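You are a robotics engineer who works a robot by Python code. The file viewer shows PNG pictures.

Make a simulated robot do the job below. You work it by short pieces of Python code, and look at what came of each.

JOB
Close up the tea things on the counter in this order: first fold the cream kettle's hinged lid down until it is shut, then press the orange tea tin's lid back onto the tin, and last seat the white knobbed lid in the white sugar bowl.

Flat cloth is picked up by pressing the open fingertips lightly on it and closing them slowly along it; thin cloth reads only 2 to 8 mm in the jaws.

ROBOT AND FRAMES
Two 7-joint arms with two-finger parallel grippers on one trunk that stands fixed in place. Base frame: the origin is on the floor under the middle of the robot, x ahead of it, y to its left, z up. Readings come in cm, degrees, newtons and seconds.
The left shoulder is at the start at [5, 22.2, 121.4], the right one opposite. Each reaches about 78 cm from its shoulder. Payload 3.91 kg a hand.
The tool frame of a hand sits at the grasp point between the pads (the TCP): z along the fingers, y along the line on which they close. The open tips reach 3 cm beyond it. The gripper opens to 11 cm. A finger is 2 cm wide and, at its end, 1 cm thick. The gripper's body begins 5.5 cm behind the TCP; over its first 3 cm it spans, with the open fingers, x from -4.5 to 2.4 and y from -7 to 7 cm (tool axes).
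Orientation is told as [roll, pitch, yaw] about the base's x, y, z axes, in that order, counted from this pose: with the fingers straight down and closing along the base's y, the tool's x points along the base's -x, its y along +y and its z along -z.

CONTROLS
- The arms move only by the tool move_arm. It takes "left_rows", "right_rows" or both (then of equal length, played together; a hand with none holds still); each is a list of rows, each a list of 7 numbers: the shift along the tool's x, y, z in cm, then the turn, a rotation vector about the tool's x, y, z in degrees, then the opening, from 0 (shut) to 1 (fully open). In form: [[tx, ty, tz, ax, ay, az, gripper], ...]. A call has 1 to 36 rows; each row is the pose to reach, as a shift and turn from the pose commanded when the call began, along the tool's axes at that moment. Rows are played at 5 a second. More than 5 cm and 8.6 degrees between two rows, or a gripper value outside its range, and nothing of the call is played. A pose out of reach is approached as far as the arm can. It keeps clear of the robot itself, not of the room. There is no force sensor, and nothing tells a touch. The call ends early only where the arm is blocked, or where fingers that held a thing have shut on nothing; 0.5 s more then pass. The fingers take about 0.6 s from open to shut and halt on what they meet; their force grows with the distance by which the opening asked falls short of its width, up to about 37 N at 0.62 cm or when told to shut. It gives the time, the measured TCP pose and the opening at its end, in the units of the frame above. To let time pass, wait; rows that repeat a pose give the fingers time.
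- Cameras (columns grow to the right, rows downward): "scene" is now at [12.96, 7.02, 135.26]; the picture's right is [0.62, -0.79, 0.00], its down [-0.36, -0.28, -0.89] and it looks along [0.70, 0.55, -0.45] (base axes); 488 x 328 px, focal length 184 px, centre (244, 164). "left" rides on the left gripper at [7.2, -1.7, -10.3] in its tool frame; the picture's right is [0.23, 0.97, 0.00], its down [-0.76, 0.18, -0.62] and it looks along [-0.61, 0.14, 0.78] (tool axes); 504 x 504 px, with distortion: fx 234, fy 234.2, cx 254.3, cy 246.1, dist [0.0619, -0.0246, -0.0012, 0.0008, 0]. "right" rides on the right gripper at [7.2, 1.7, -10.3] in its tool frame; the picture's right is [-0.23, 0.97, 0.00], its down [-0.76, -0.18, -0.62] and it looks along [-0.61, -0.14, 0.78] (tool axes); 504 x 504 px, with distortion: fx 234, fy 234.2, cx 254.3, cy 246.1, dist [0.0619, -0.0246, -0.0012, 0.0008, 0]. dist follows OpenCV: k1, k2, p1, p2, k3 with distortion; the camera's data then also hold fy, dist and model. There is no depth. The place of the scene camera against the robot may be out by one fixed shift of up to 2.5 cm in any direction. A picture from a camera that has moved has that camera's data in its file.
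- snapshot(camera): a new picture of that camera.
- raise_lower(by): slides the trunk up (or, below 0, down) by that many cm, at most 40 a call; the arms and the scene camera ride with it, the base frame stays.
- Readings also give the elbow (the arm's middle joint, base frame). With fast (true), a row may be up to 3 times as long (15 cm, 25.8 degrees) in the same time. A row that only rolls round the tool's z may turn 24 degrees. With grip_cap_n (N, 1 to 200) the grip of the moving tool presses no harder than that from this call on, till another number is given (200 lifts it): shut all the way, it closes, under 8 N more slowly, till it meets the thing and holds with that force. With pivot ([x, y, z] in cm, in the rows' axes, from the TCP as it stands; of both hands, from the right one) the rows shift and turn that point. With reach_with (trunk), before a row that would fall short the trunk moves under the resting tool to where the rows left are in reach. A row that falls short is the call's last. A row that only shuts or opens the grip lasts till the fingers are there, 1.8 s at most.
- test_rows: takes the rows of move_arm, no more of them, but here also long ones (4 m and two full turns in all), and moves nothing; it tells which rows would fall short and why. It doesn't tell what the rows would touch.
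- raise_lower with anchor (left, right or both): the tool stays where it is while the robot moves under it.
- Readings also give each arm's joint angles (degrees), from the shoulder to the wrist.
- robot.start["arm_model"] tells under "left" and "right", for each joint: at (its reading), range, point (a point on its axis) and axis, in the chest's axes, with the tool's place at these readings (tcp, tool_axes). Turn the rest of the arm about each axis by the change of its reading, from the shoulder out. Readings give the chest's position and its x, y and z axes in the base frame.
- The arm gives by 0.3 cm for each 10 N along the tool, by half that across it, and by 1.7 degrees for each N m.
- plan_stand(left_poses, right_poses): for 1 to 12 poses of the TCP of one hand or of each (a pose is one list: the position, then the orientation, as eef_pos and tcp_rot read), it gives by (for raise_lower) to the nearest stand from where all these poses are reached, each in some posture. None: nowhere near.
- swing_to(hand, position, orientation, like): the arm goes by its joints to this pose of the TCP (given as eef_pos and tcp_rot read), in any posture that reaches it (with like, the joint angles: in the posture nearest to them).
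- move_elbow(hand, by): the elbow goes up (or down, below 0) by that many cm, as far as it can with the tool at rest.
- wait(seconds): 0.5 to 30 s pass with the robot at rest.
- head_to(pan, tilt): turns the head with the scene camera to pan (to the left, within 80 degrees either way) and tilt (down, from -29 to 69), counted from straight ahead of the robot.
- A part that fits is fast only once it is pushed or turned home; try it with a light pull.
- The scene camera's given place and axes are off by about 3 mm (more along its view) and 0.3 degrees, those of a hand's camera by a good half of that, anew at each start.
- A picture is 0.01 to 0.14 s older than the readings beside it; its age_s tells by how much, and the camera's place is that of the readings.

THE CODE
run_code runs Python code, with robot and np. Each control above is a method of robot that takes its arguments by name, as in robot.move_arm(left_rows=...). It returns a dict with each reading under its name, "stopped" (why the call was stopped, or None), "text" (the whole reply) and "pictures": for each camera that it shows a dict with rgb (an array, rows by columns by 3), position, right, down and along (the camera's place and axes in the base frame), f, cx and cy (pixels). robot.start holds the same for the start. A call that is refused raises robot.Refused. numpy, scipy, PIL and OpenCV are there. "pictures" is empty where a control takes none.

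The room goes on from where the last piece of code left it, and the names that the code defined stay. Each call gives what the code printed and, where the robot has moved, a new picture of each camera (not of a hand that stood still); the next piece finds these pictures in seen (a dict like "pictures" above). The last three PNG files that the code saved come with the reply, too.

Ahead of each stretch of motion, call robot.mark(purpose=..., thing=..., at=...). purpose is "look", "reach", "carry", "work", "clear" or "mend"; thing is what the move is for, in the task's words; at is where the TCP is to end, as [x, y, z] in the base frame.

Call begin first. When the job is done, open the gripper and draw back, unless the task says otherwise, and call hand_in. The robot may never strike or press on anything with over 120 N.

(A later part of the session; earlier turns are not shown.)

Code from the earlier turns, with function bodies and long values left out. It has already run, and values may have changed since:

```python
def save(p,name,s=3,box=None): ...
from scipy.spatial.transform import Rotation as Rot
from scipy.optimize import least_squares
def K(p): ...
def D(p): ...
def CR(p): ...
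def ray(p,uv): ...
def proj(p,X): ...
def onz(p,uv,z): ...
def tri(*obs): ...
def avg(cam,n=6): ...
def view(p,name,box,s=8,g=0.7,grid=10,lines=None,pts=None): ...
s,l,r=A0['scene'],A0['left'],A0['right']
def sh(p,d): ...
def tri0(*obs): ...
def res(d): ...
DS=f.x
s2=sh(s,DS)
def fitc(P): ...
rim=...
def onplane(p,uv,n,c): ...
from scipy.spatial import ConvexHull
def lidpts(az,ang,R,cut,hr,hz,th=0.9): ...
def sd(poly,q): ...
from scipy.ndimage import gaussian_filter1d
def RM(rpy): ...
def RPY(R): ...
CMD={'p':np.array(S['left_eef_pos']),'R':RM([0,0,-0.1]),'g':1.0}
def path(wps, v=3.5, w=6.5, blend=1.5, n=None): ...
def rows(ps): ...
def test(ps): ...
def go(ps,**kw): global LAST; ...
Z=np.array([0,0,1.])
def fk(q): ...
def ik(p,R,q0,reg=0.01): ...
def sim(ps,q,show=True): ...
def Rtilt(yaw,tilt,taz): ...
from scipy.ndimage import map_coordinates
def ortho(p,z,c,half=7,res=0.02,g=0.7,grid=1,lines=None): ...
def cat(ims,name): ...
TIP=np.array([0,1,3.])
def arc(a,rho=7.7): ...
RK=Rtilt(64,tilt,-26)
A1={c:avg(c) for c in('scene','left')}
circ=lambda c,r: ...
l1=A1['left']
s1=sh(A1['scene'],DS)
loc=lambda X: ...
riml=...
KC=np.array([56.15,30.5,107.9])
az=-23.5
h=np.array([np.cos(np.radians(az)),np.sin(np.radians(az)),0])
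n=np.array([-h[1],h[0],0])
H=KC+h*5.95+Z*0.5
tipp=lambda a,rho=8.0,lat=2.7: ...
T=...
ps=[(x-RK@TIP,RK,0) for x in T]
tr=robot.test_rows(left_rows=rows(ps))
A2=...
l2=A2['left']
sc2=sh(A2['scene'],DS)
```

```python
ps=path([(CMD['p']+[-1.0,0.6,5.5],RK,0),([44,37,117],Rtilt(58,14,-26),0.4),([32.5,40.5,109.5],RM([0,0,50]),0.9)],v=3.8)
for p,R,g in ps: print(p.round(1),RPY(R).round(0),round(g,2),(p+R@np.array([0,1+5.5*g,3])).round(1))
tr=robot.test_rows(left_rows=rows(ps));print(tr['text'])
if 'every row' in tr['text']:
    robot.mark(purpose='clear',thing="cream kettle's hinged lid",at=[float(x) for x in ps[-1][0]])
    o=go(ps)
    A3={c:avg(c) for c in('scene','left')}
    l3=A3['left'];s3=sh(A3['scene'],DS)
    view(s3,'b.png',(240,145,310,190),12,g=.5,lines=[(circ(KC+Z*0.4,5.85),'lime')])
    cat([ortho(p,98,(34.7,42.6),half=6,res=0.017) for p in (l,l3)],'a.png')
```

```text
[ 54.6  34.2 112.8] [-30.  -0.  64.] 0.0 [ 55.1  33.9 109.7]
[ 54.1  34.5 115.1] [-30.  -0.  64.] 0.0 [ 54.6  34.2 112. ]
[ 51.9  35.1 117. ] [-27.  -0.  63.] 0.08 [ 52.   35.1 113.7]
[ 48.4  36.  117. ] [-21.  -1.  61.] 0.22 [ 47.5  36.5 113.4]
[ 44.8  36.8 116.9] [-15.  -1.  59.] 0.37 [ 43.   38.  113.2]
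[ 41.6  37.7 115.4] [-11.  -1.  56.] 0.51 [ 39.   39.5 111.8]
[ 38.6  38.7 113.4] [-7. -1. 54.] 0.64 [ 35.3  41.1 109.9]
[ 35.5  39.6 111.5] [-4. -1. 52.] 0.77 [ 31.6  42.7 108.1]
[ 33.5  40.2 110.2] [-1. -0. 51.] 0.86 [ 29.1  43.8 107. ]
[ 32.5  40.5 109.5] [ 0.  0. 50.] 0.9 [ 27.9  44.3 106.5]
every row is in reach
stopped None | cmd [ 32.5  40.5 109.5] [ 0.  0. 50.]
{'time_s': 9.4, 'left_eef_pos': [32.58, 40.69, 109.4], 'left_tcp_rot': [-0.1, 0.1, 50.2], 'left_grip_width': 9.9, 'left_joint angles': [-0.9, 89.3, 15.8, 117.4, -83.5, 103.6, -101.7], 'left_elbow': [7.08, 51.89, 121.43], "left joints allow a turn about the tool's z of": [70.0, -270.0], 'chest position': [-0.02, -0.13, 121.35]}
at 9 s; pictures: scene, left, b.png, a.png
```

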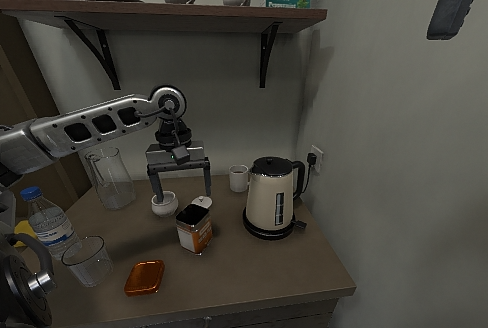

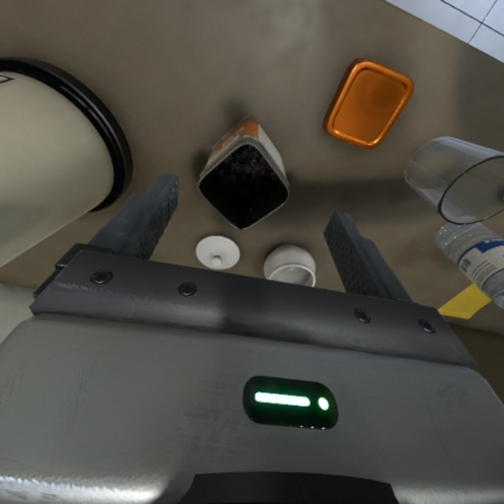

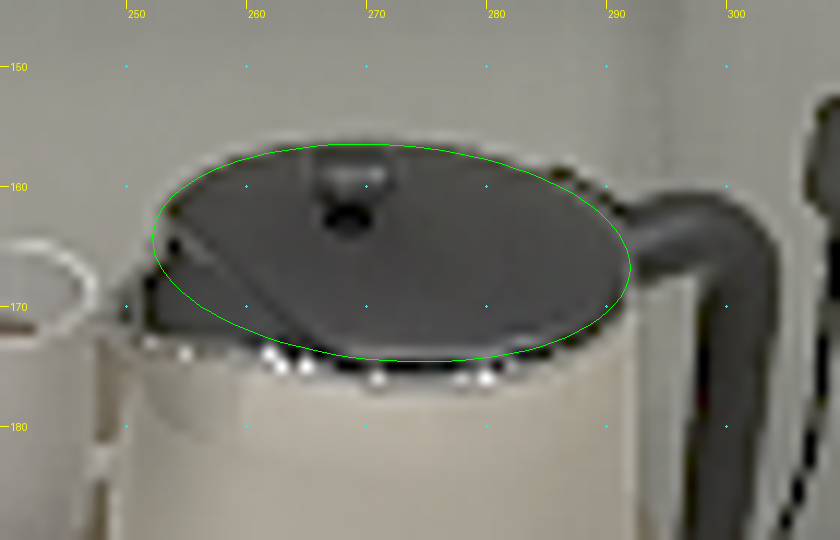

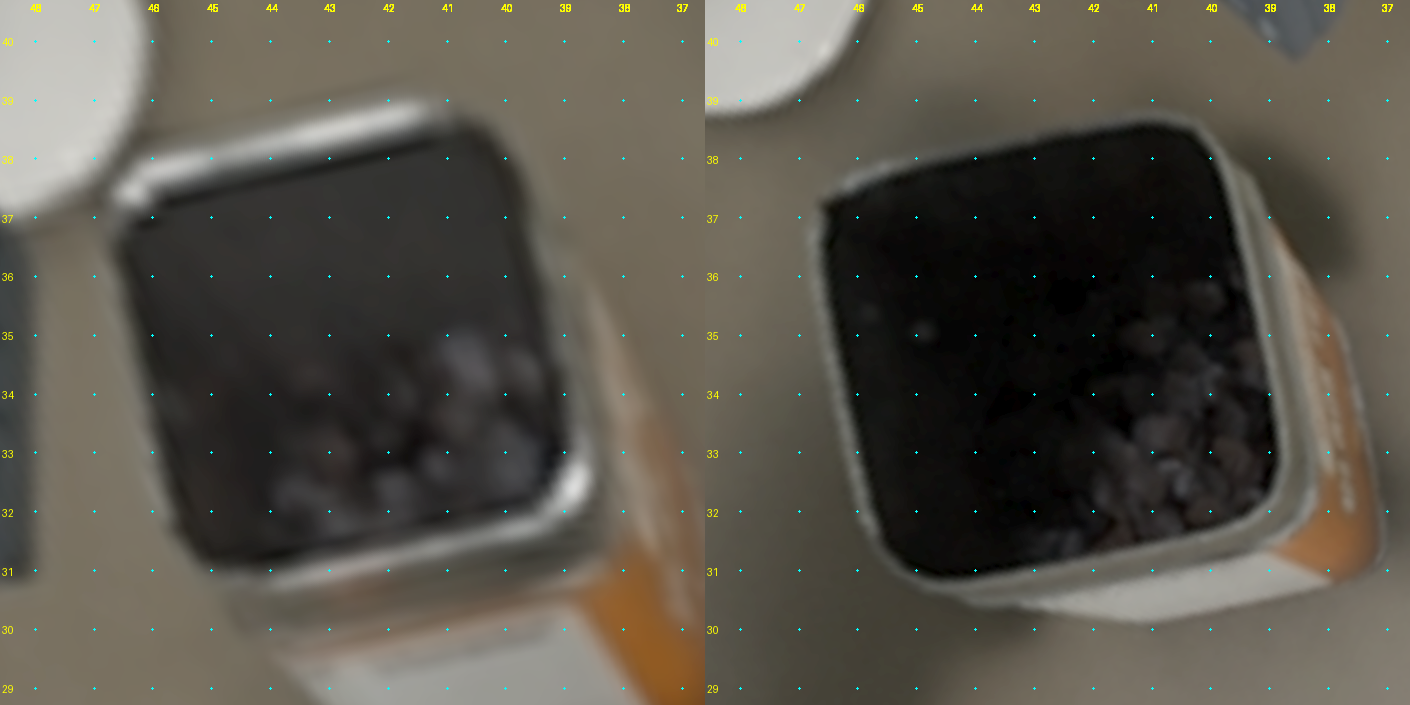

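```python
def rsq(cx,cy,z,yaw,a,rc,b=None,m=10):
    b=b or a;P=[];N=[]
    for k in range(4):
        ha,hb=(a/2,b/2) if k%2==0 else (b/2,a/2)
        Rk=Rot.from_euler('z',yaw+90*k,degrees=True).as_matrix()
        for y in np.linspace(-(hb-rc),hb-rc,m): P.append(Rk@[ha,y,0]);N.append(Rk@[1,0,0])
        for u in np.radians([18,36,54,72]): P.append(Rk@[ha-rc+rc*np.cos(u),hb-rc+rc*np.sin(u),0]);N.append(Rk@[np.cos(u),np.sin(u),0])
    return np.array(P)+[cx,cy,z],np.array(N)
def edges(p,img,P,N,rng=0.35,sign=1):
    out=[];ss=np.linspace(-rng,rng,71)
    for x,nn in zip(P,N):
        uv=proj(p,x+np.outer(ss,nn));v=map_coordinates(img,[uv[:,1],uv[:,0]],order=3)
        g=sign*np.gradient(gaussian_filter1d(v,3));i=np.argmax(g)
        if 2<i<68: out.append(uv[i])
    return np.array(out)
def sdsq(X,cx,cy,yaw,a,rc,b=None):
    b=b or a;c,s_=np.cos(np.radians(yaw)),np.sin(np.radians(yaw));d=X[:,:2]-[cx,cy]
    q=np.abs(np.c_[d@[c,s_],d@[-s_,c]])-[a/2-rc,b/2-rc]
    return np.linalg.norm(np.maximum(q,0),axis=1)+np.minimum(q.max(1),0)-rc
def onzs(p,E,z): return np.array([onz(p,q,z) for q in E])
gray=lambda p:p['rgb'].astype(float).mean(2)
orange=lambda p:(p['rgb'][...,0].astype(float)-p['rgb'][...,2])/(p['rgb'].astype(float).sum(2)+20)
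P,N=rsq(34.8,42.7,98,12,7.0,1.2)
for nm,p in (('l',l),('l3',l3),('s3',s3)):
    E=edges(p,gray(p),P,N)
    for z in (97.7,98,98.3):
        X=onzs(p,E,z);f=least_squares(lambda x:sdsq(X,*x),[34.8,42.7,12,7,1.2,7],loss='soft_l1',f_scale=0.05);print('tin',nm,z,f.x.round(2),np.std(f.fun).round(3))
cat([ortho(p,88.5,(19.6,44),half=6,res=0.017) for p in (l,l3)],'a.png')
view(l3,'b.png',(310,45,425,160),8)
view(l3,'c.png',(185,105,325,295),6)
```

```text
tin l 97.7 [34.94 42.85 12.13  6.99  1.43  7.08] 0.04
tin l 98 [34.77 42.73 12.13  6.94  1.42  7.02] 0.04
tin l 98.3 [34.6  42.6  12.13  6.89  1.4   6.97] 0.04
tin l3 97.7 [34.8  42.86 11.8   7.17  1.39  7.17] 0.025
tin l3 98 [34.72 42.74 11.8   7.08  1.37  7.07] 0.025
tin l3 98.3 [34.65 42.62 11.8   6.98  1.35  6.97] 0.024
tin s3 97.7 [34.84 42.77 12.54  7.18  1.34  7.13] 0.061
tin s3 98 [34.66 42.47 12.54  7.12  1.33  7.07] 0.06
tin s3 98.3 [34.47 42.17 12.54  7.06  1.32  7.01] 0.06
at 9 s; pictures: a.png, b.png, c.png
```

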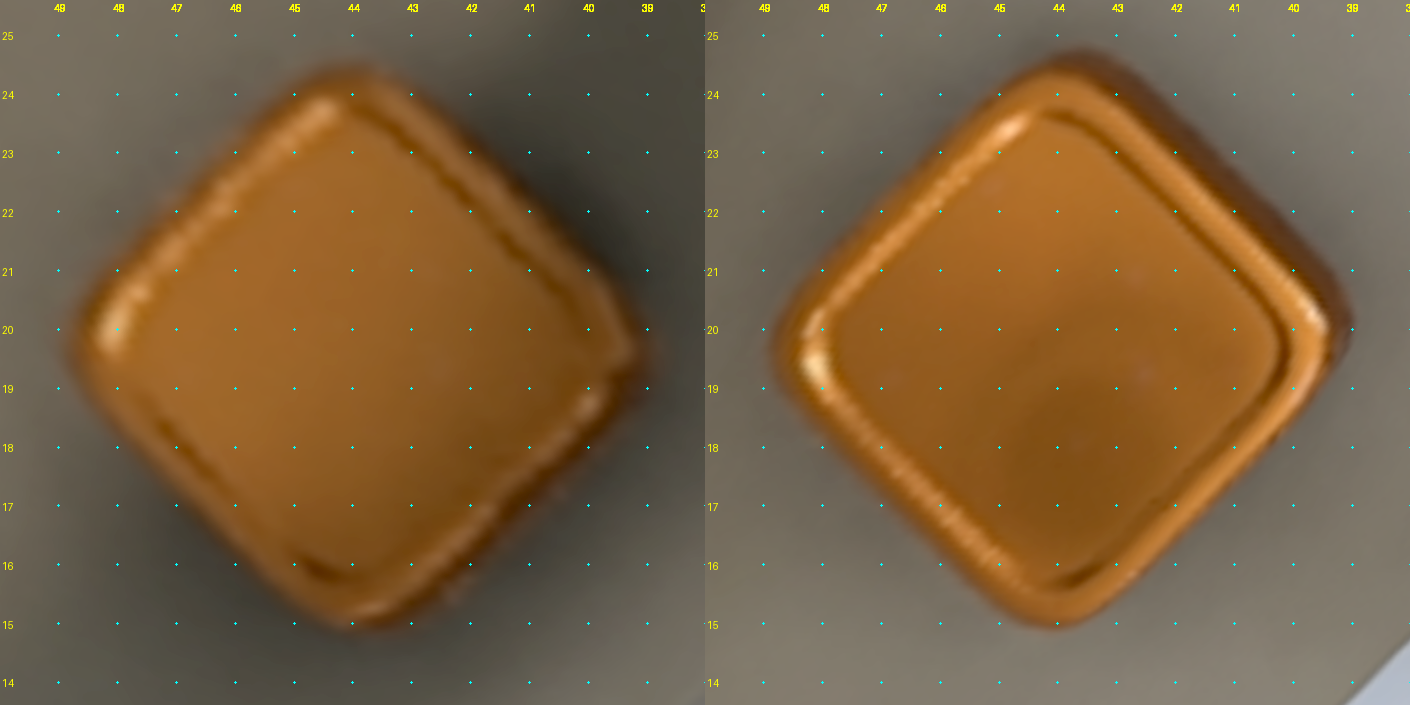

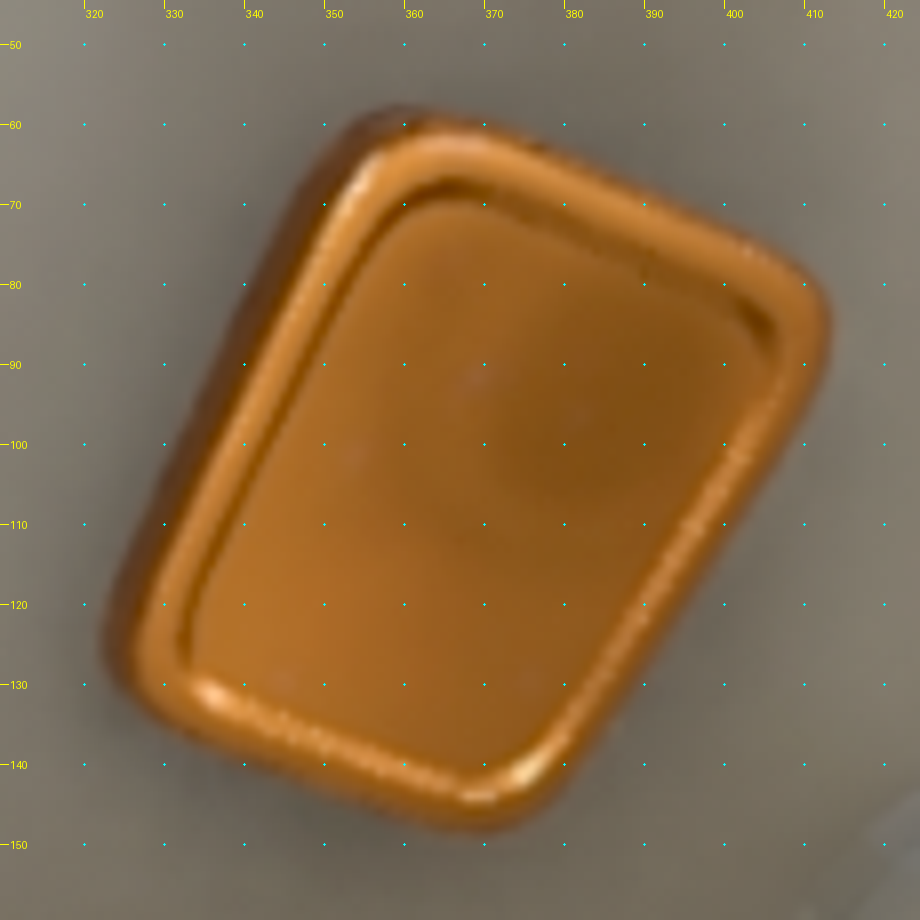

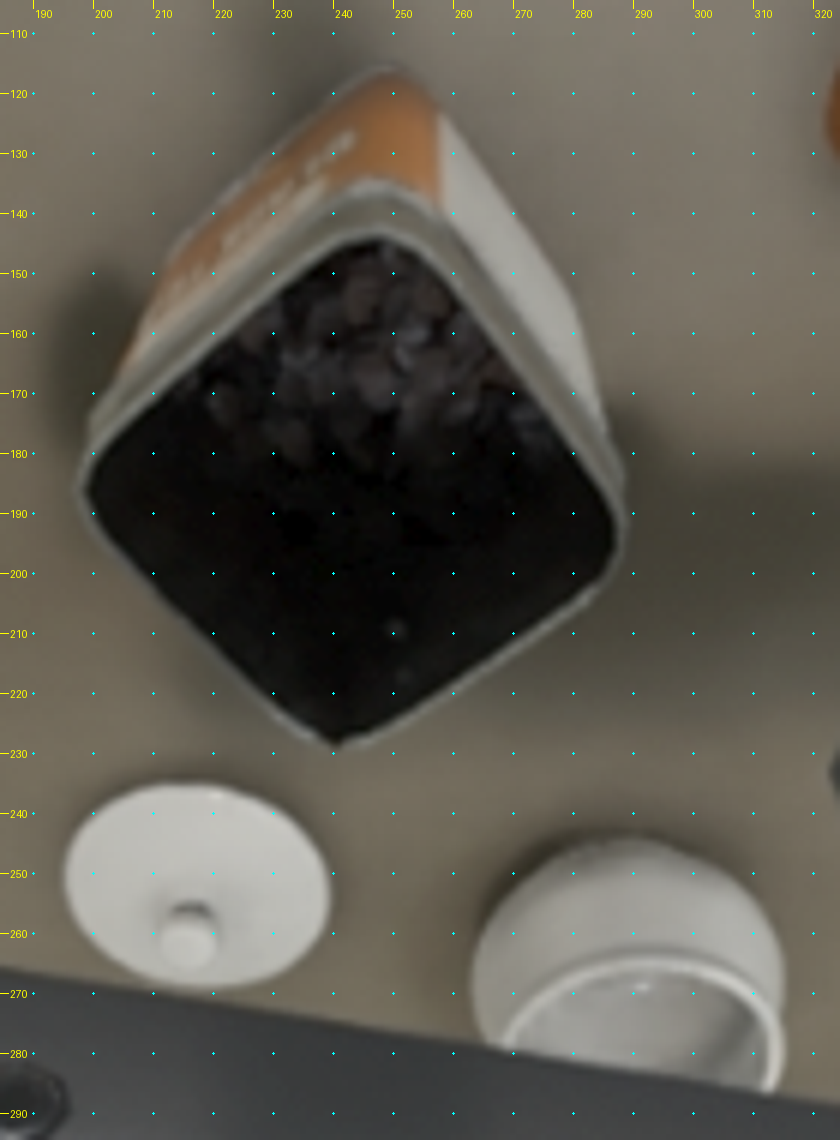

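```python
def sil_edges(p,img,pts,rng=3.5,sign=-1,nn=80):
    uv=proj(p,pts);Hh=ConvexHull(uv);V=uv[Hh.vertices];V=np.vstack([V,V[:1]])
    d=np.r_[0,np.cumsum(np.linalg.norm(np.diff(V,axis=0),axis=1))];out=[];ss=np.linspace(-rng,rng,71)
    for u in np.linspace(0,d[-1],nn,endpoint=False):
        i=np.searchsorted(d,u,side='right')-1;tg=(V[i+1]-V[i])/(d[i+1]-d[i]);x=V[i]+tg*(u-d[i]);no=np.array([tg[1],-tg[0]])
        q=x+np.outer(ss,no);v=map_coordinates(img,[q[:,1],q[:,0]],order=3);g=sign*np.gradient(gaussian_filter1d(v,3));j=np.argmax(g)
        if 2<j<68: out.append(q[j])
    return np.array(out)
def lidm(cx,cy,z0,hh,yaw,a,rc=1.6):
    return np.vstack([rsq(cx,cy,z0,yaw,a,rc)[0],rsq(cx,cy,z0+hh-0.1,yaw,a,rc)[0],rsq(cx,cy,z0+hh,yaw,a-0.25,rc-.1)[0]])
x0=[19.65,44.05,87,1.5,45.5,7.7]
rb=lambda p:(p['rgb'][...,0].astype(float)-1.25*p['rgb'][...,2])
blue=lambda p:-p['rgb'][...,2].astype(float)
VL=[(p,sil_edges(p,blue(p),lidm(*x0))) for p in (l,l3,s3)]
for V in (VL[:2],VL):
    f=least_squares(lambda x:np.concatenate([sd(proj(p,lidm(*x)),E) for p,E in V]),x0,loss='soft_l1',f_scale=0.3);print(f.x.round(2),np.std(f.fun))
XL=f.x
view(l3,'b.png',(310,45,425,160),6,pts=VL[1][1],lines=[(lidm(*XL),'lime')])
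print('label bottom',tri((l3,(258,123)),(l,(292.5,184.5)),(r,(449.5,65.3))))
RG=RM([0,0,XL[4]])
ps=path([([22,43.4,104],RM([0,0,46.5]),1),([XL[0],XL[1],97],RG,1),([XL[0],XL[1],90.6],RG,1)],v=3.3)
test(ps);sim(ps,np.array(LAST['left_joint angles']))
```

```text
[19.72 44.06 86.96  1.77 45.17  7.62] 1.0924137806987144
[19.6  44.19 86.35  1.95 45.23  7.7 ] 1.144854344213611
label bottom (array([31.6 , 39.68, 87.76]), [0.12, 0.16, 0.14])
10 rows: every row is in reach
[ 32.  41. 109.] [  -2.   83.   21.  119.  -87.  110. -102.] 0.01 elbow [  7.  52. 118.]
[ 30.  41. 108.] [ -11.   76.   32.  122.  -91.  115. -104.] 0.02 elbow [  5.  51. 115.]
[ 27.  42. 107.] [ -29.   71.   49.  126.  -93.  115. -108.] 0.02 elbow [  2.  51. 113.]
[ 24.  43. 105.] [ -39.   65.   59.  130.  -95.  115. -113.] 0.01 elbow [ -1.  50. 112.]
[ 22.  43. 103.] [ -43.   58.   61.  133.  -99.  115. -119.] 0.0 elbow [ -4.  48. 110.]
[ 21.  44. 100.] [ -46.   53.   59.  133. -104.  111. -124.] 0.0 elbow [ -6.  47. 109.]
[20. 44. 97.] [ -49.   49.   56.  133. -110.  107. -128.] 0.0 elbow [ -8.  46. 108.]
[20. 44. 94.] [ -50.   47.   50.  131. -115.  101. -130.] 0.0 elbow [ -9.  45. 108.]
[20. 44. 92.] [ -50.   46.   46.  130. -118.   98. -130.] 0.0 elbow [ -9.  45. 108.]
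[20. 44. 91.] [ -50.   46.   44.  129. -119.   96. -131.] 0.0 elbow [ -9.  44. 108.]
at 9 s; pictures: scene, b.png
```

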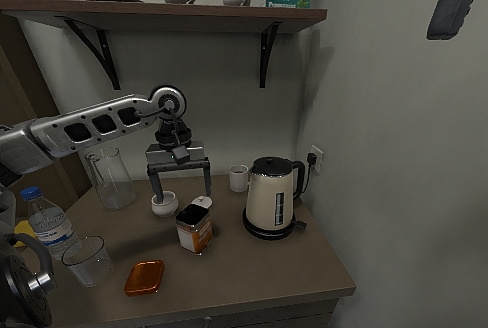

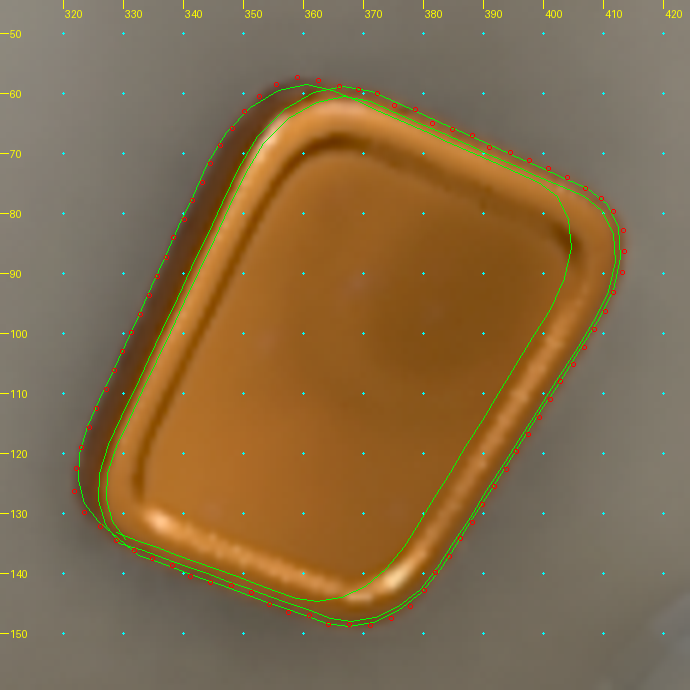

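```python
RG=RM([0,0,45.2])
ps=path([([22,43.4,104.5],RM([0,0,46.5]),.9),([19.7,44.0,97],RG,.9),([19.7,44.0,90.9],RG,.9)],v=3.0)
tr=robot.test_rows(left_rows=rows(ps));print(tr['text'])
if 'every row' in tr['text']:
    robot.mark(purpose='reach',thing="orange tea tin's lid",at=[19.7,44.0,90.3])
    o=go(ps)
    A4={c:avg(c) for c in('scene','left')}
    l4=A4['left'];s4=sh(A4['scene'],DS)
    XL=[19.72,44.06,87,1.6,45.2,7.62]
    view(l4,'a.png',(130,90,400,300),5,grid=20,lines=[(lidm(*XL),'lime')])
    view(s4,'b.png',(60,210,210,320),8,lines=[(lidm(*XL),'lime')])
```

```text
every row is in reach
stopped None | cmd [19.7 44.  90.9] [ 0.   0.  45.2]
{'time_s': 12.0, 'left_eef_pos': [19.58, 44.05, 90.76], 'left_tcp_rot': [0.2, -0.1, 45.3], 'left_grip_width': 9.9, 'left_joint angles': [-53.1, 48.0, 45.1, 129.4, -118.0, 93.7, -128.7], 'left_elbow': [-8.97, 45.19, 109.07], "left joints allow a turn about the tool's z of": [40.0, -310.0], 'chest position': [0.04, -0.08, 121.45]}
at 12 s; pictures: scene, left, a.png, b.png
```

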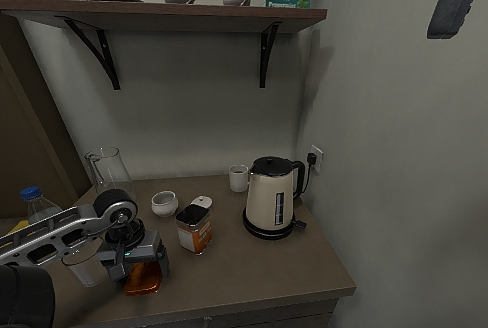

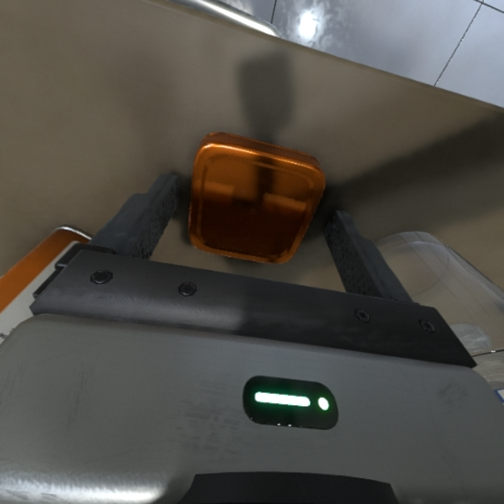

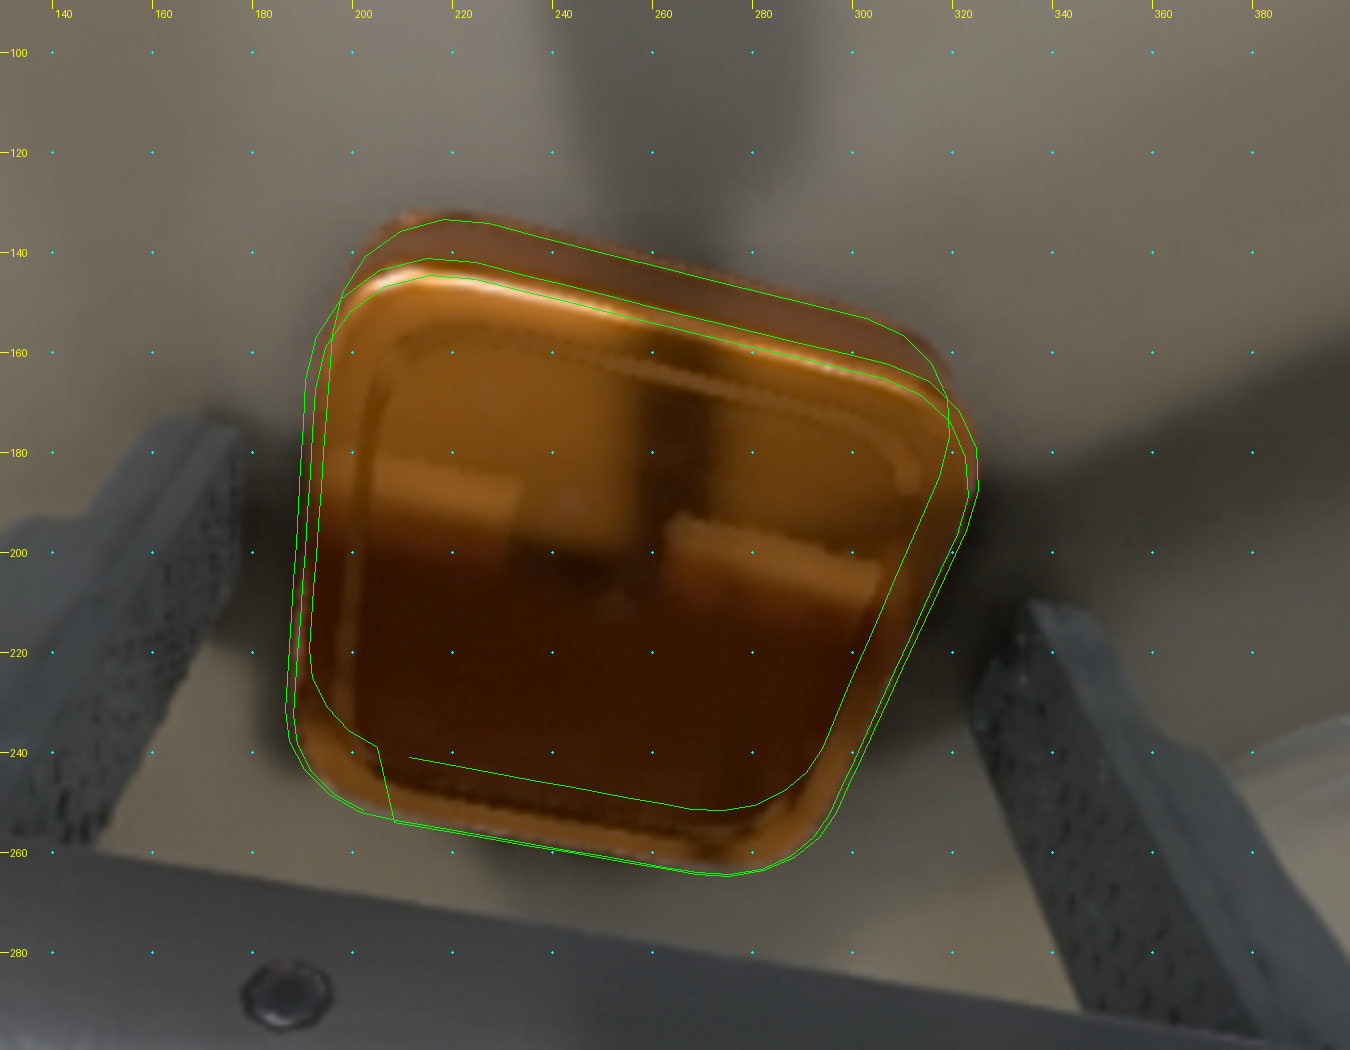

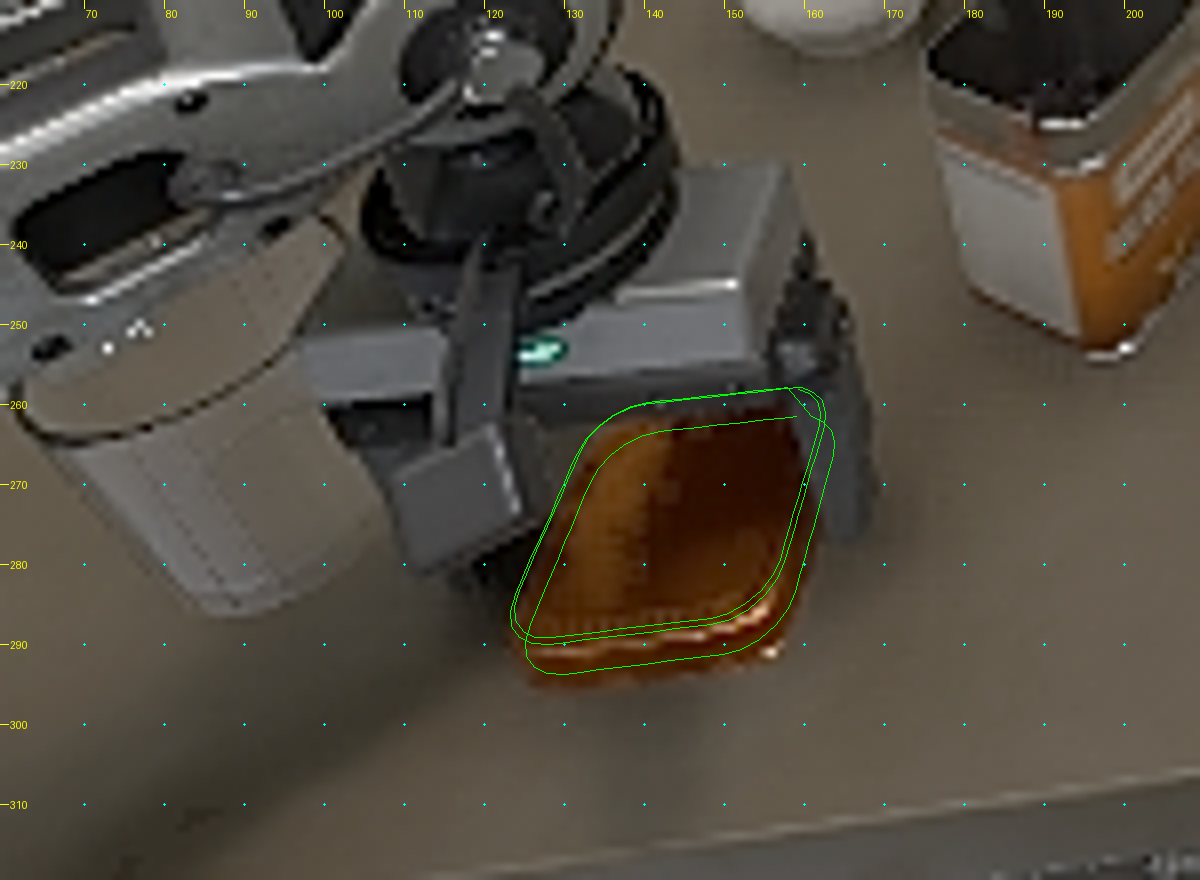

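```python
def lidm(cx,cy,z0,hh,yaw,a,bead=0.1,rc=1.5):
    return np.vstack([rsq(cx,cy,z0+.05,yaw,a+bead,rc)[0],rsq(cx,cy,z0+hh-0.15,yaw,a,rc)[0],rsq(cx,cy,z0+hh,yaw,a-0.3,rc-.15)[0]])
def og(p): a=p['rgb'].astype(float);return (a[...,0]-a[...,2])/(a[...,0]+a[...,2]+10)
x0=[19.7,44.05,87,1.55,45.2,7.6,0.1]
VL=[(p,sil_edges(p,blue(p),lidm(*x0))) for p in (l,l3,l4)]
f=least_squares(lambda x:np.concatenate([sd(proj(p,lidm(*x)),E) for p,E in VL]),x0,loss='soft_l1',f_scale=0.3);print(f.x.round(2),np.std(f.fun));XL=f.x
def pose(o): return np.array(o['left_eef_pos']),RM(o['left_tcp_rot'])
p_,R_=pose(LAST);w=LAST['left_grip_width']/2
fing=lambda sg:np.array([[1,sg*w,0],[1,sg*w,3],[-1,sg*w,3],[-1,sg*w,0],[-1,sg*w,3],[1,sg*w,3],[1,sg*(w+1),3],[1,sg*(w+1),0]])@R_.T+p_
view(l4,'a.png',(130,110,380,290),6,g=.5,grid=20,lines=[(lidm(*XL),'lime'),(fing(1),'red'),(fing(-1),'red')],pts=VL[2][1])
print('lid in tool',R_.T@(np.r_[XL[:3]]-p_))
# counter front edge in several views
for z in (86.7,87,87.3):
    print(z,[[round(float(onz(p,q,z)[:2].sum()),2) for q in qs] for p,qs in ((l4,[(300,44.5),(400,77),(500,110.5)]),(l,[(170,188.5),(197,171)]))])
```

```text
[1.966e+01 4.412e+01 8.676e+01 1.640e+00 4.535e+01 7.660e+00 1.000e-02] 1.179451017188542
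lid in tool [-0.09933762 -0.02341334  4.0045178 ]
86.7 [[52.21, 52.26, 52.4], [52.35, 52.5]]
87 [[52.23, 52.28, 52.41], [52.27, 52.42]]
87.3 [[52.25, 52.3, 52.43], [52.19, 52.33]]
at 12 s; pictures: a.png
```

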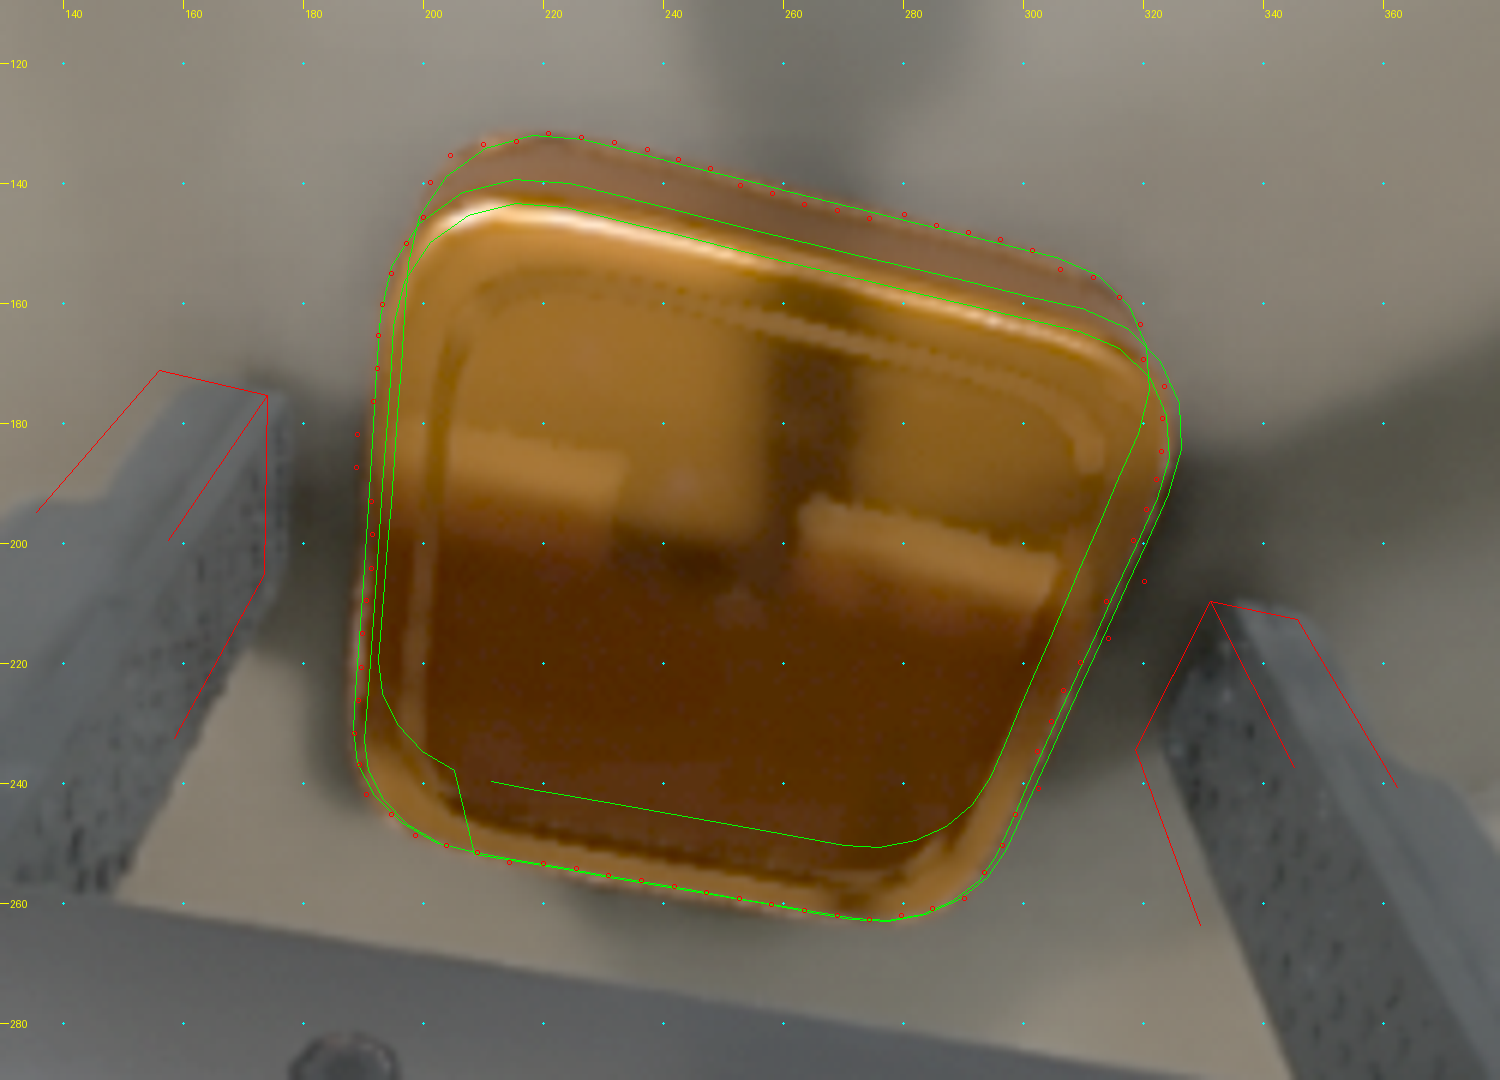

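```python
CAMR=CR(l4)@R_   # rows: camera axes in tool frame
DC=np.array([0.0,-0.24,0.0])
def fix(p):
    Rt=CR(p).T@CAMR;return sh(p,Rt@DC)
f=least_squares(lambda x:np.concatenate([sd(proj(fix(p),lidm(*x)),E) for p,E in VL]),x0,loss='soft_l1',f_scale=0.3);print(f.x.round(2));XL=f.x
P,N=rsq(34.8,42.7,98,12,7.0,1.3)
VT=[(p,edges(p,gray(p),P,N)) for p in (l,l3)]
f=least_squares(lambda x:np.concatenate([sdsq(onzs(fix(p),E,x[5]),*x[:5])*wt for (p,E),wt in zip(VT,(.5,1))]),[34.8,42.7,12,7,1.3,98],loss='soft_l1',f_scale=0.05);XT=f.x;print('tin',XT.round(2))
err=p_-CMD['p'];tgt=np.array([XL[0],XL[1],90.22])-err;print(tgt)
ps=[((CMD['p']+2*tgt)/3,RG,0.86),(tgt,RG,0.8),(tgt,RG,0.74),(tgt,RG,0.68),(tgt,RG,0.6),(tgt,RG,0.6)]
o=go(ps)
A5={c:avg(c) for c in('left',)};l5=fix(A5['left']);O5=o
view(l5,'a.png',(130,110,380,290),6,g=.5,grid=20,lines=[(lidm(*XL),'lime')])
```

```text
[1.983e+01 4.395e+01 8.675e+01 1.640e+00 4.539e+01 7.640e+00 5.000e-02]
tin [34.98 42.68 11.83  7.15  1.4  97.71]
[19.95205958 43.90266724 90.36      ]
stopped None | cmd [19.95 43.9  90.36] [ 0.   0.  45.2]
{'time_s': 13.4, 'left_eef_pos': [19.81, 44.0, 90.36], 'left_tcp_rot': [0.2, -0.1, 45.3], 'left_grip_width': 8.07, 'left_joint angles': [-52.6, 48.5, 43.8, 128.9, -118.6, 93.0, -128.2], 'left_elbow': [-9.08, 45.31, 108.96], "left joints allow a turn about the tool's z of": [50.0, -310.0], 'chest position': [0.04, -0.08, 121.45]}
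at 13 s; pictures: scene, left, a.png
```

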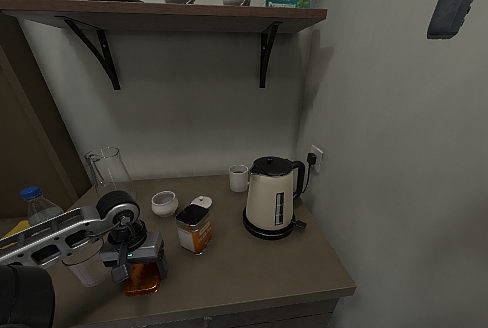

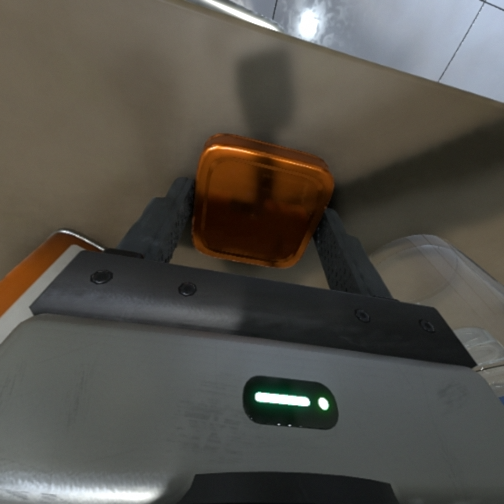

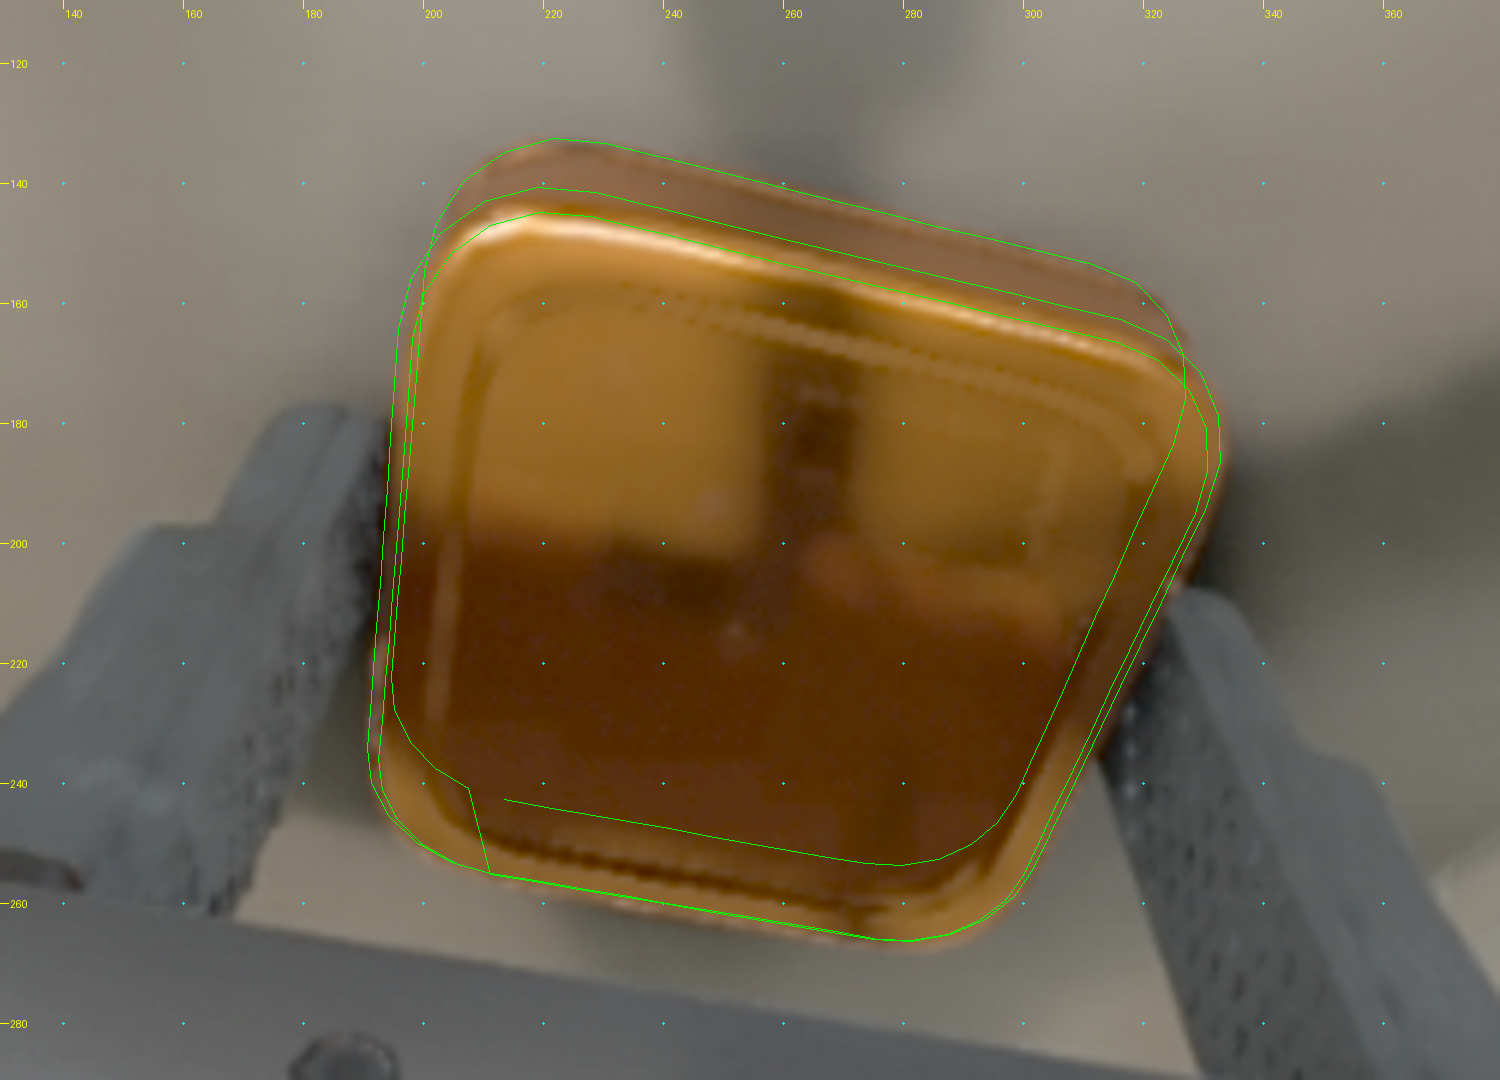

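```python
RT=RM([0,0,11.8])
ps=path([(CMD['p']+[0,0,4],RG,.6),([21,43.8,102.5],RM([0,0,36]),.6),([27,43.3,106],RM([0,0,22]),.6),([34.92,42.66,104.7],RT,.6)],v=3.2)
for p,R,g in ps: print(p.round(1),RPY(R).round(0))
tr=robot.test_rows(left_rows=rows(ps));print(tr['text'])
if 'every row' in tr['text']:
    robot.mark(purpose='carry',thing="orange tea tin's lid",at=[34.92,42.66,100.8])
    O6=o=go(ps)
    A6={c:avg(c) for c in('scene','left','right')}
    l6=fix(A6['left']);s6=sh(A6['scene'],DS)
    TR=rsq(XT[0],XT[1],XT[5],XT[2],XT[3],XT[4])[0]
    view(l6,'a.png',(150,70,380,290),6,g=.6,grid=20,lines=[(TR,'lime')])
    view(s6,'b.png',(150,160,240,265),9,lines=[(TR,'lime')])
```

```text
[20.  43.9 91.4] [ 0.  0. 45.]
[20.  43.9 93.4] [ 0.  0. 45.]
[20.2 43.9 96.4] [ 0.  0. 43.]
[20.6 43.8 99.4] [ 0.  0. 40.]
[ 21.4  43.8 102.1] [ 0.  0. 36.]
[ 23.5  43.6 104. ] [ 0.  0. 30.]
[ 26.1  43.4 105.3] [ 0.  0. 24.]
[ 29.   43.1 105.6] [ 0.  0. 20.]
[ 31.9  42.9 105.2] [ 0.  0. 16.]
[ 33.9  42.7 104.9] [ 0.  0. 13.]
[ 34.9  42.7 104.7] [ 0.  0. 12.]
every row is in reach
stopped None | cmd [ 34.92  42.66 104.7 ] [ 0.   0.  11.8]
{'time_s': 16.0, 'left_eef_pos': [34.87, 42.65, 104.77], 'left_tcp_rot': [-0.1, 0.0, 11.7], 'left_grip_width': 8.07, 'left_joint angles': [-44.9, 91.6, 48.7, 111.4, -87.5, 93.0, -145.6], 'left_elbow': [7.64, 51.62, 122.2], "left joints allow a turn about the tool's z of": [20.0, -310.0], 'chest position': [0.04, -0.08, 121.45]}
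at 16 s; pictures: scene, left, a.png, b.png
```

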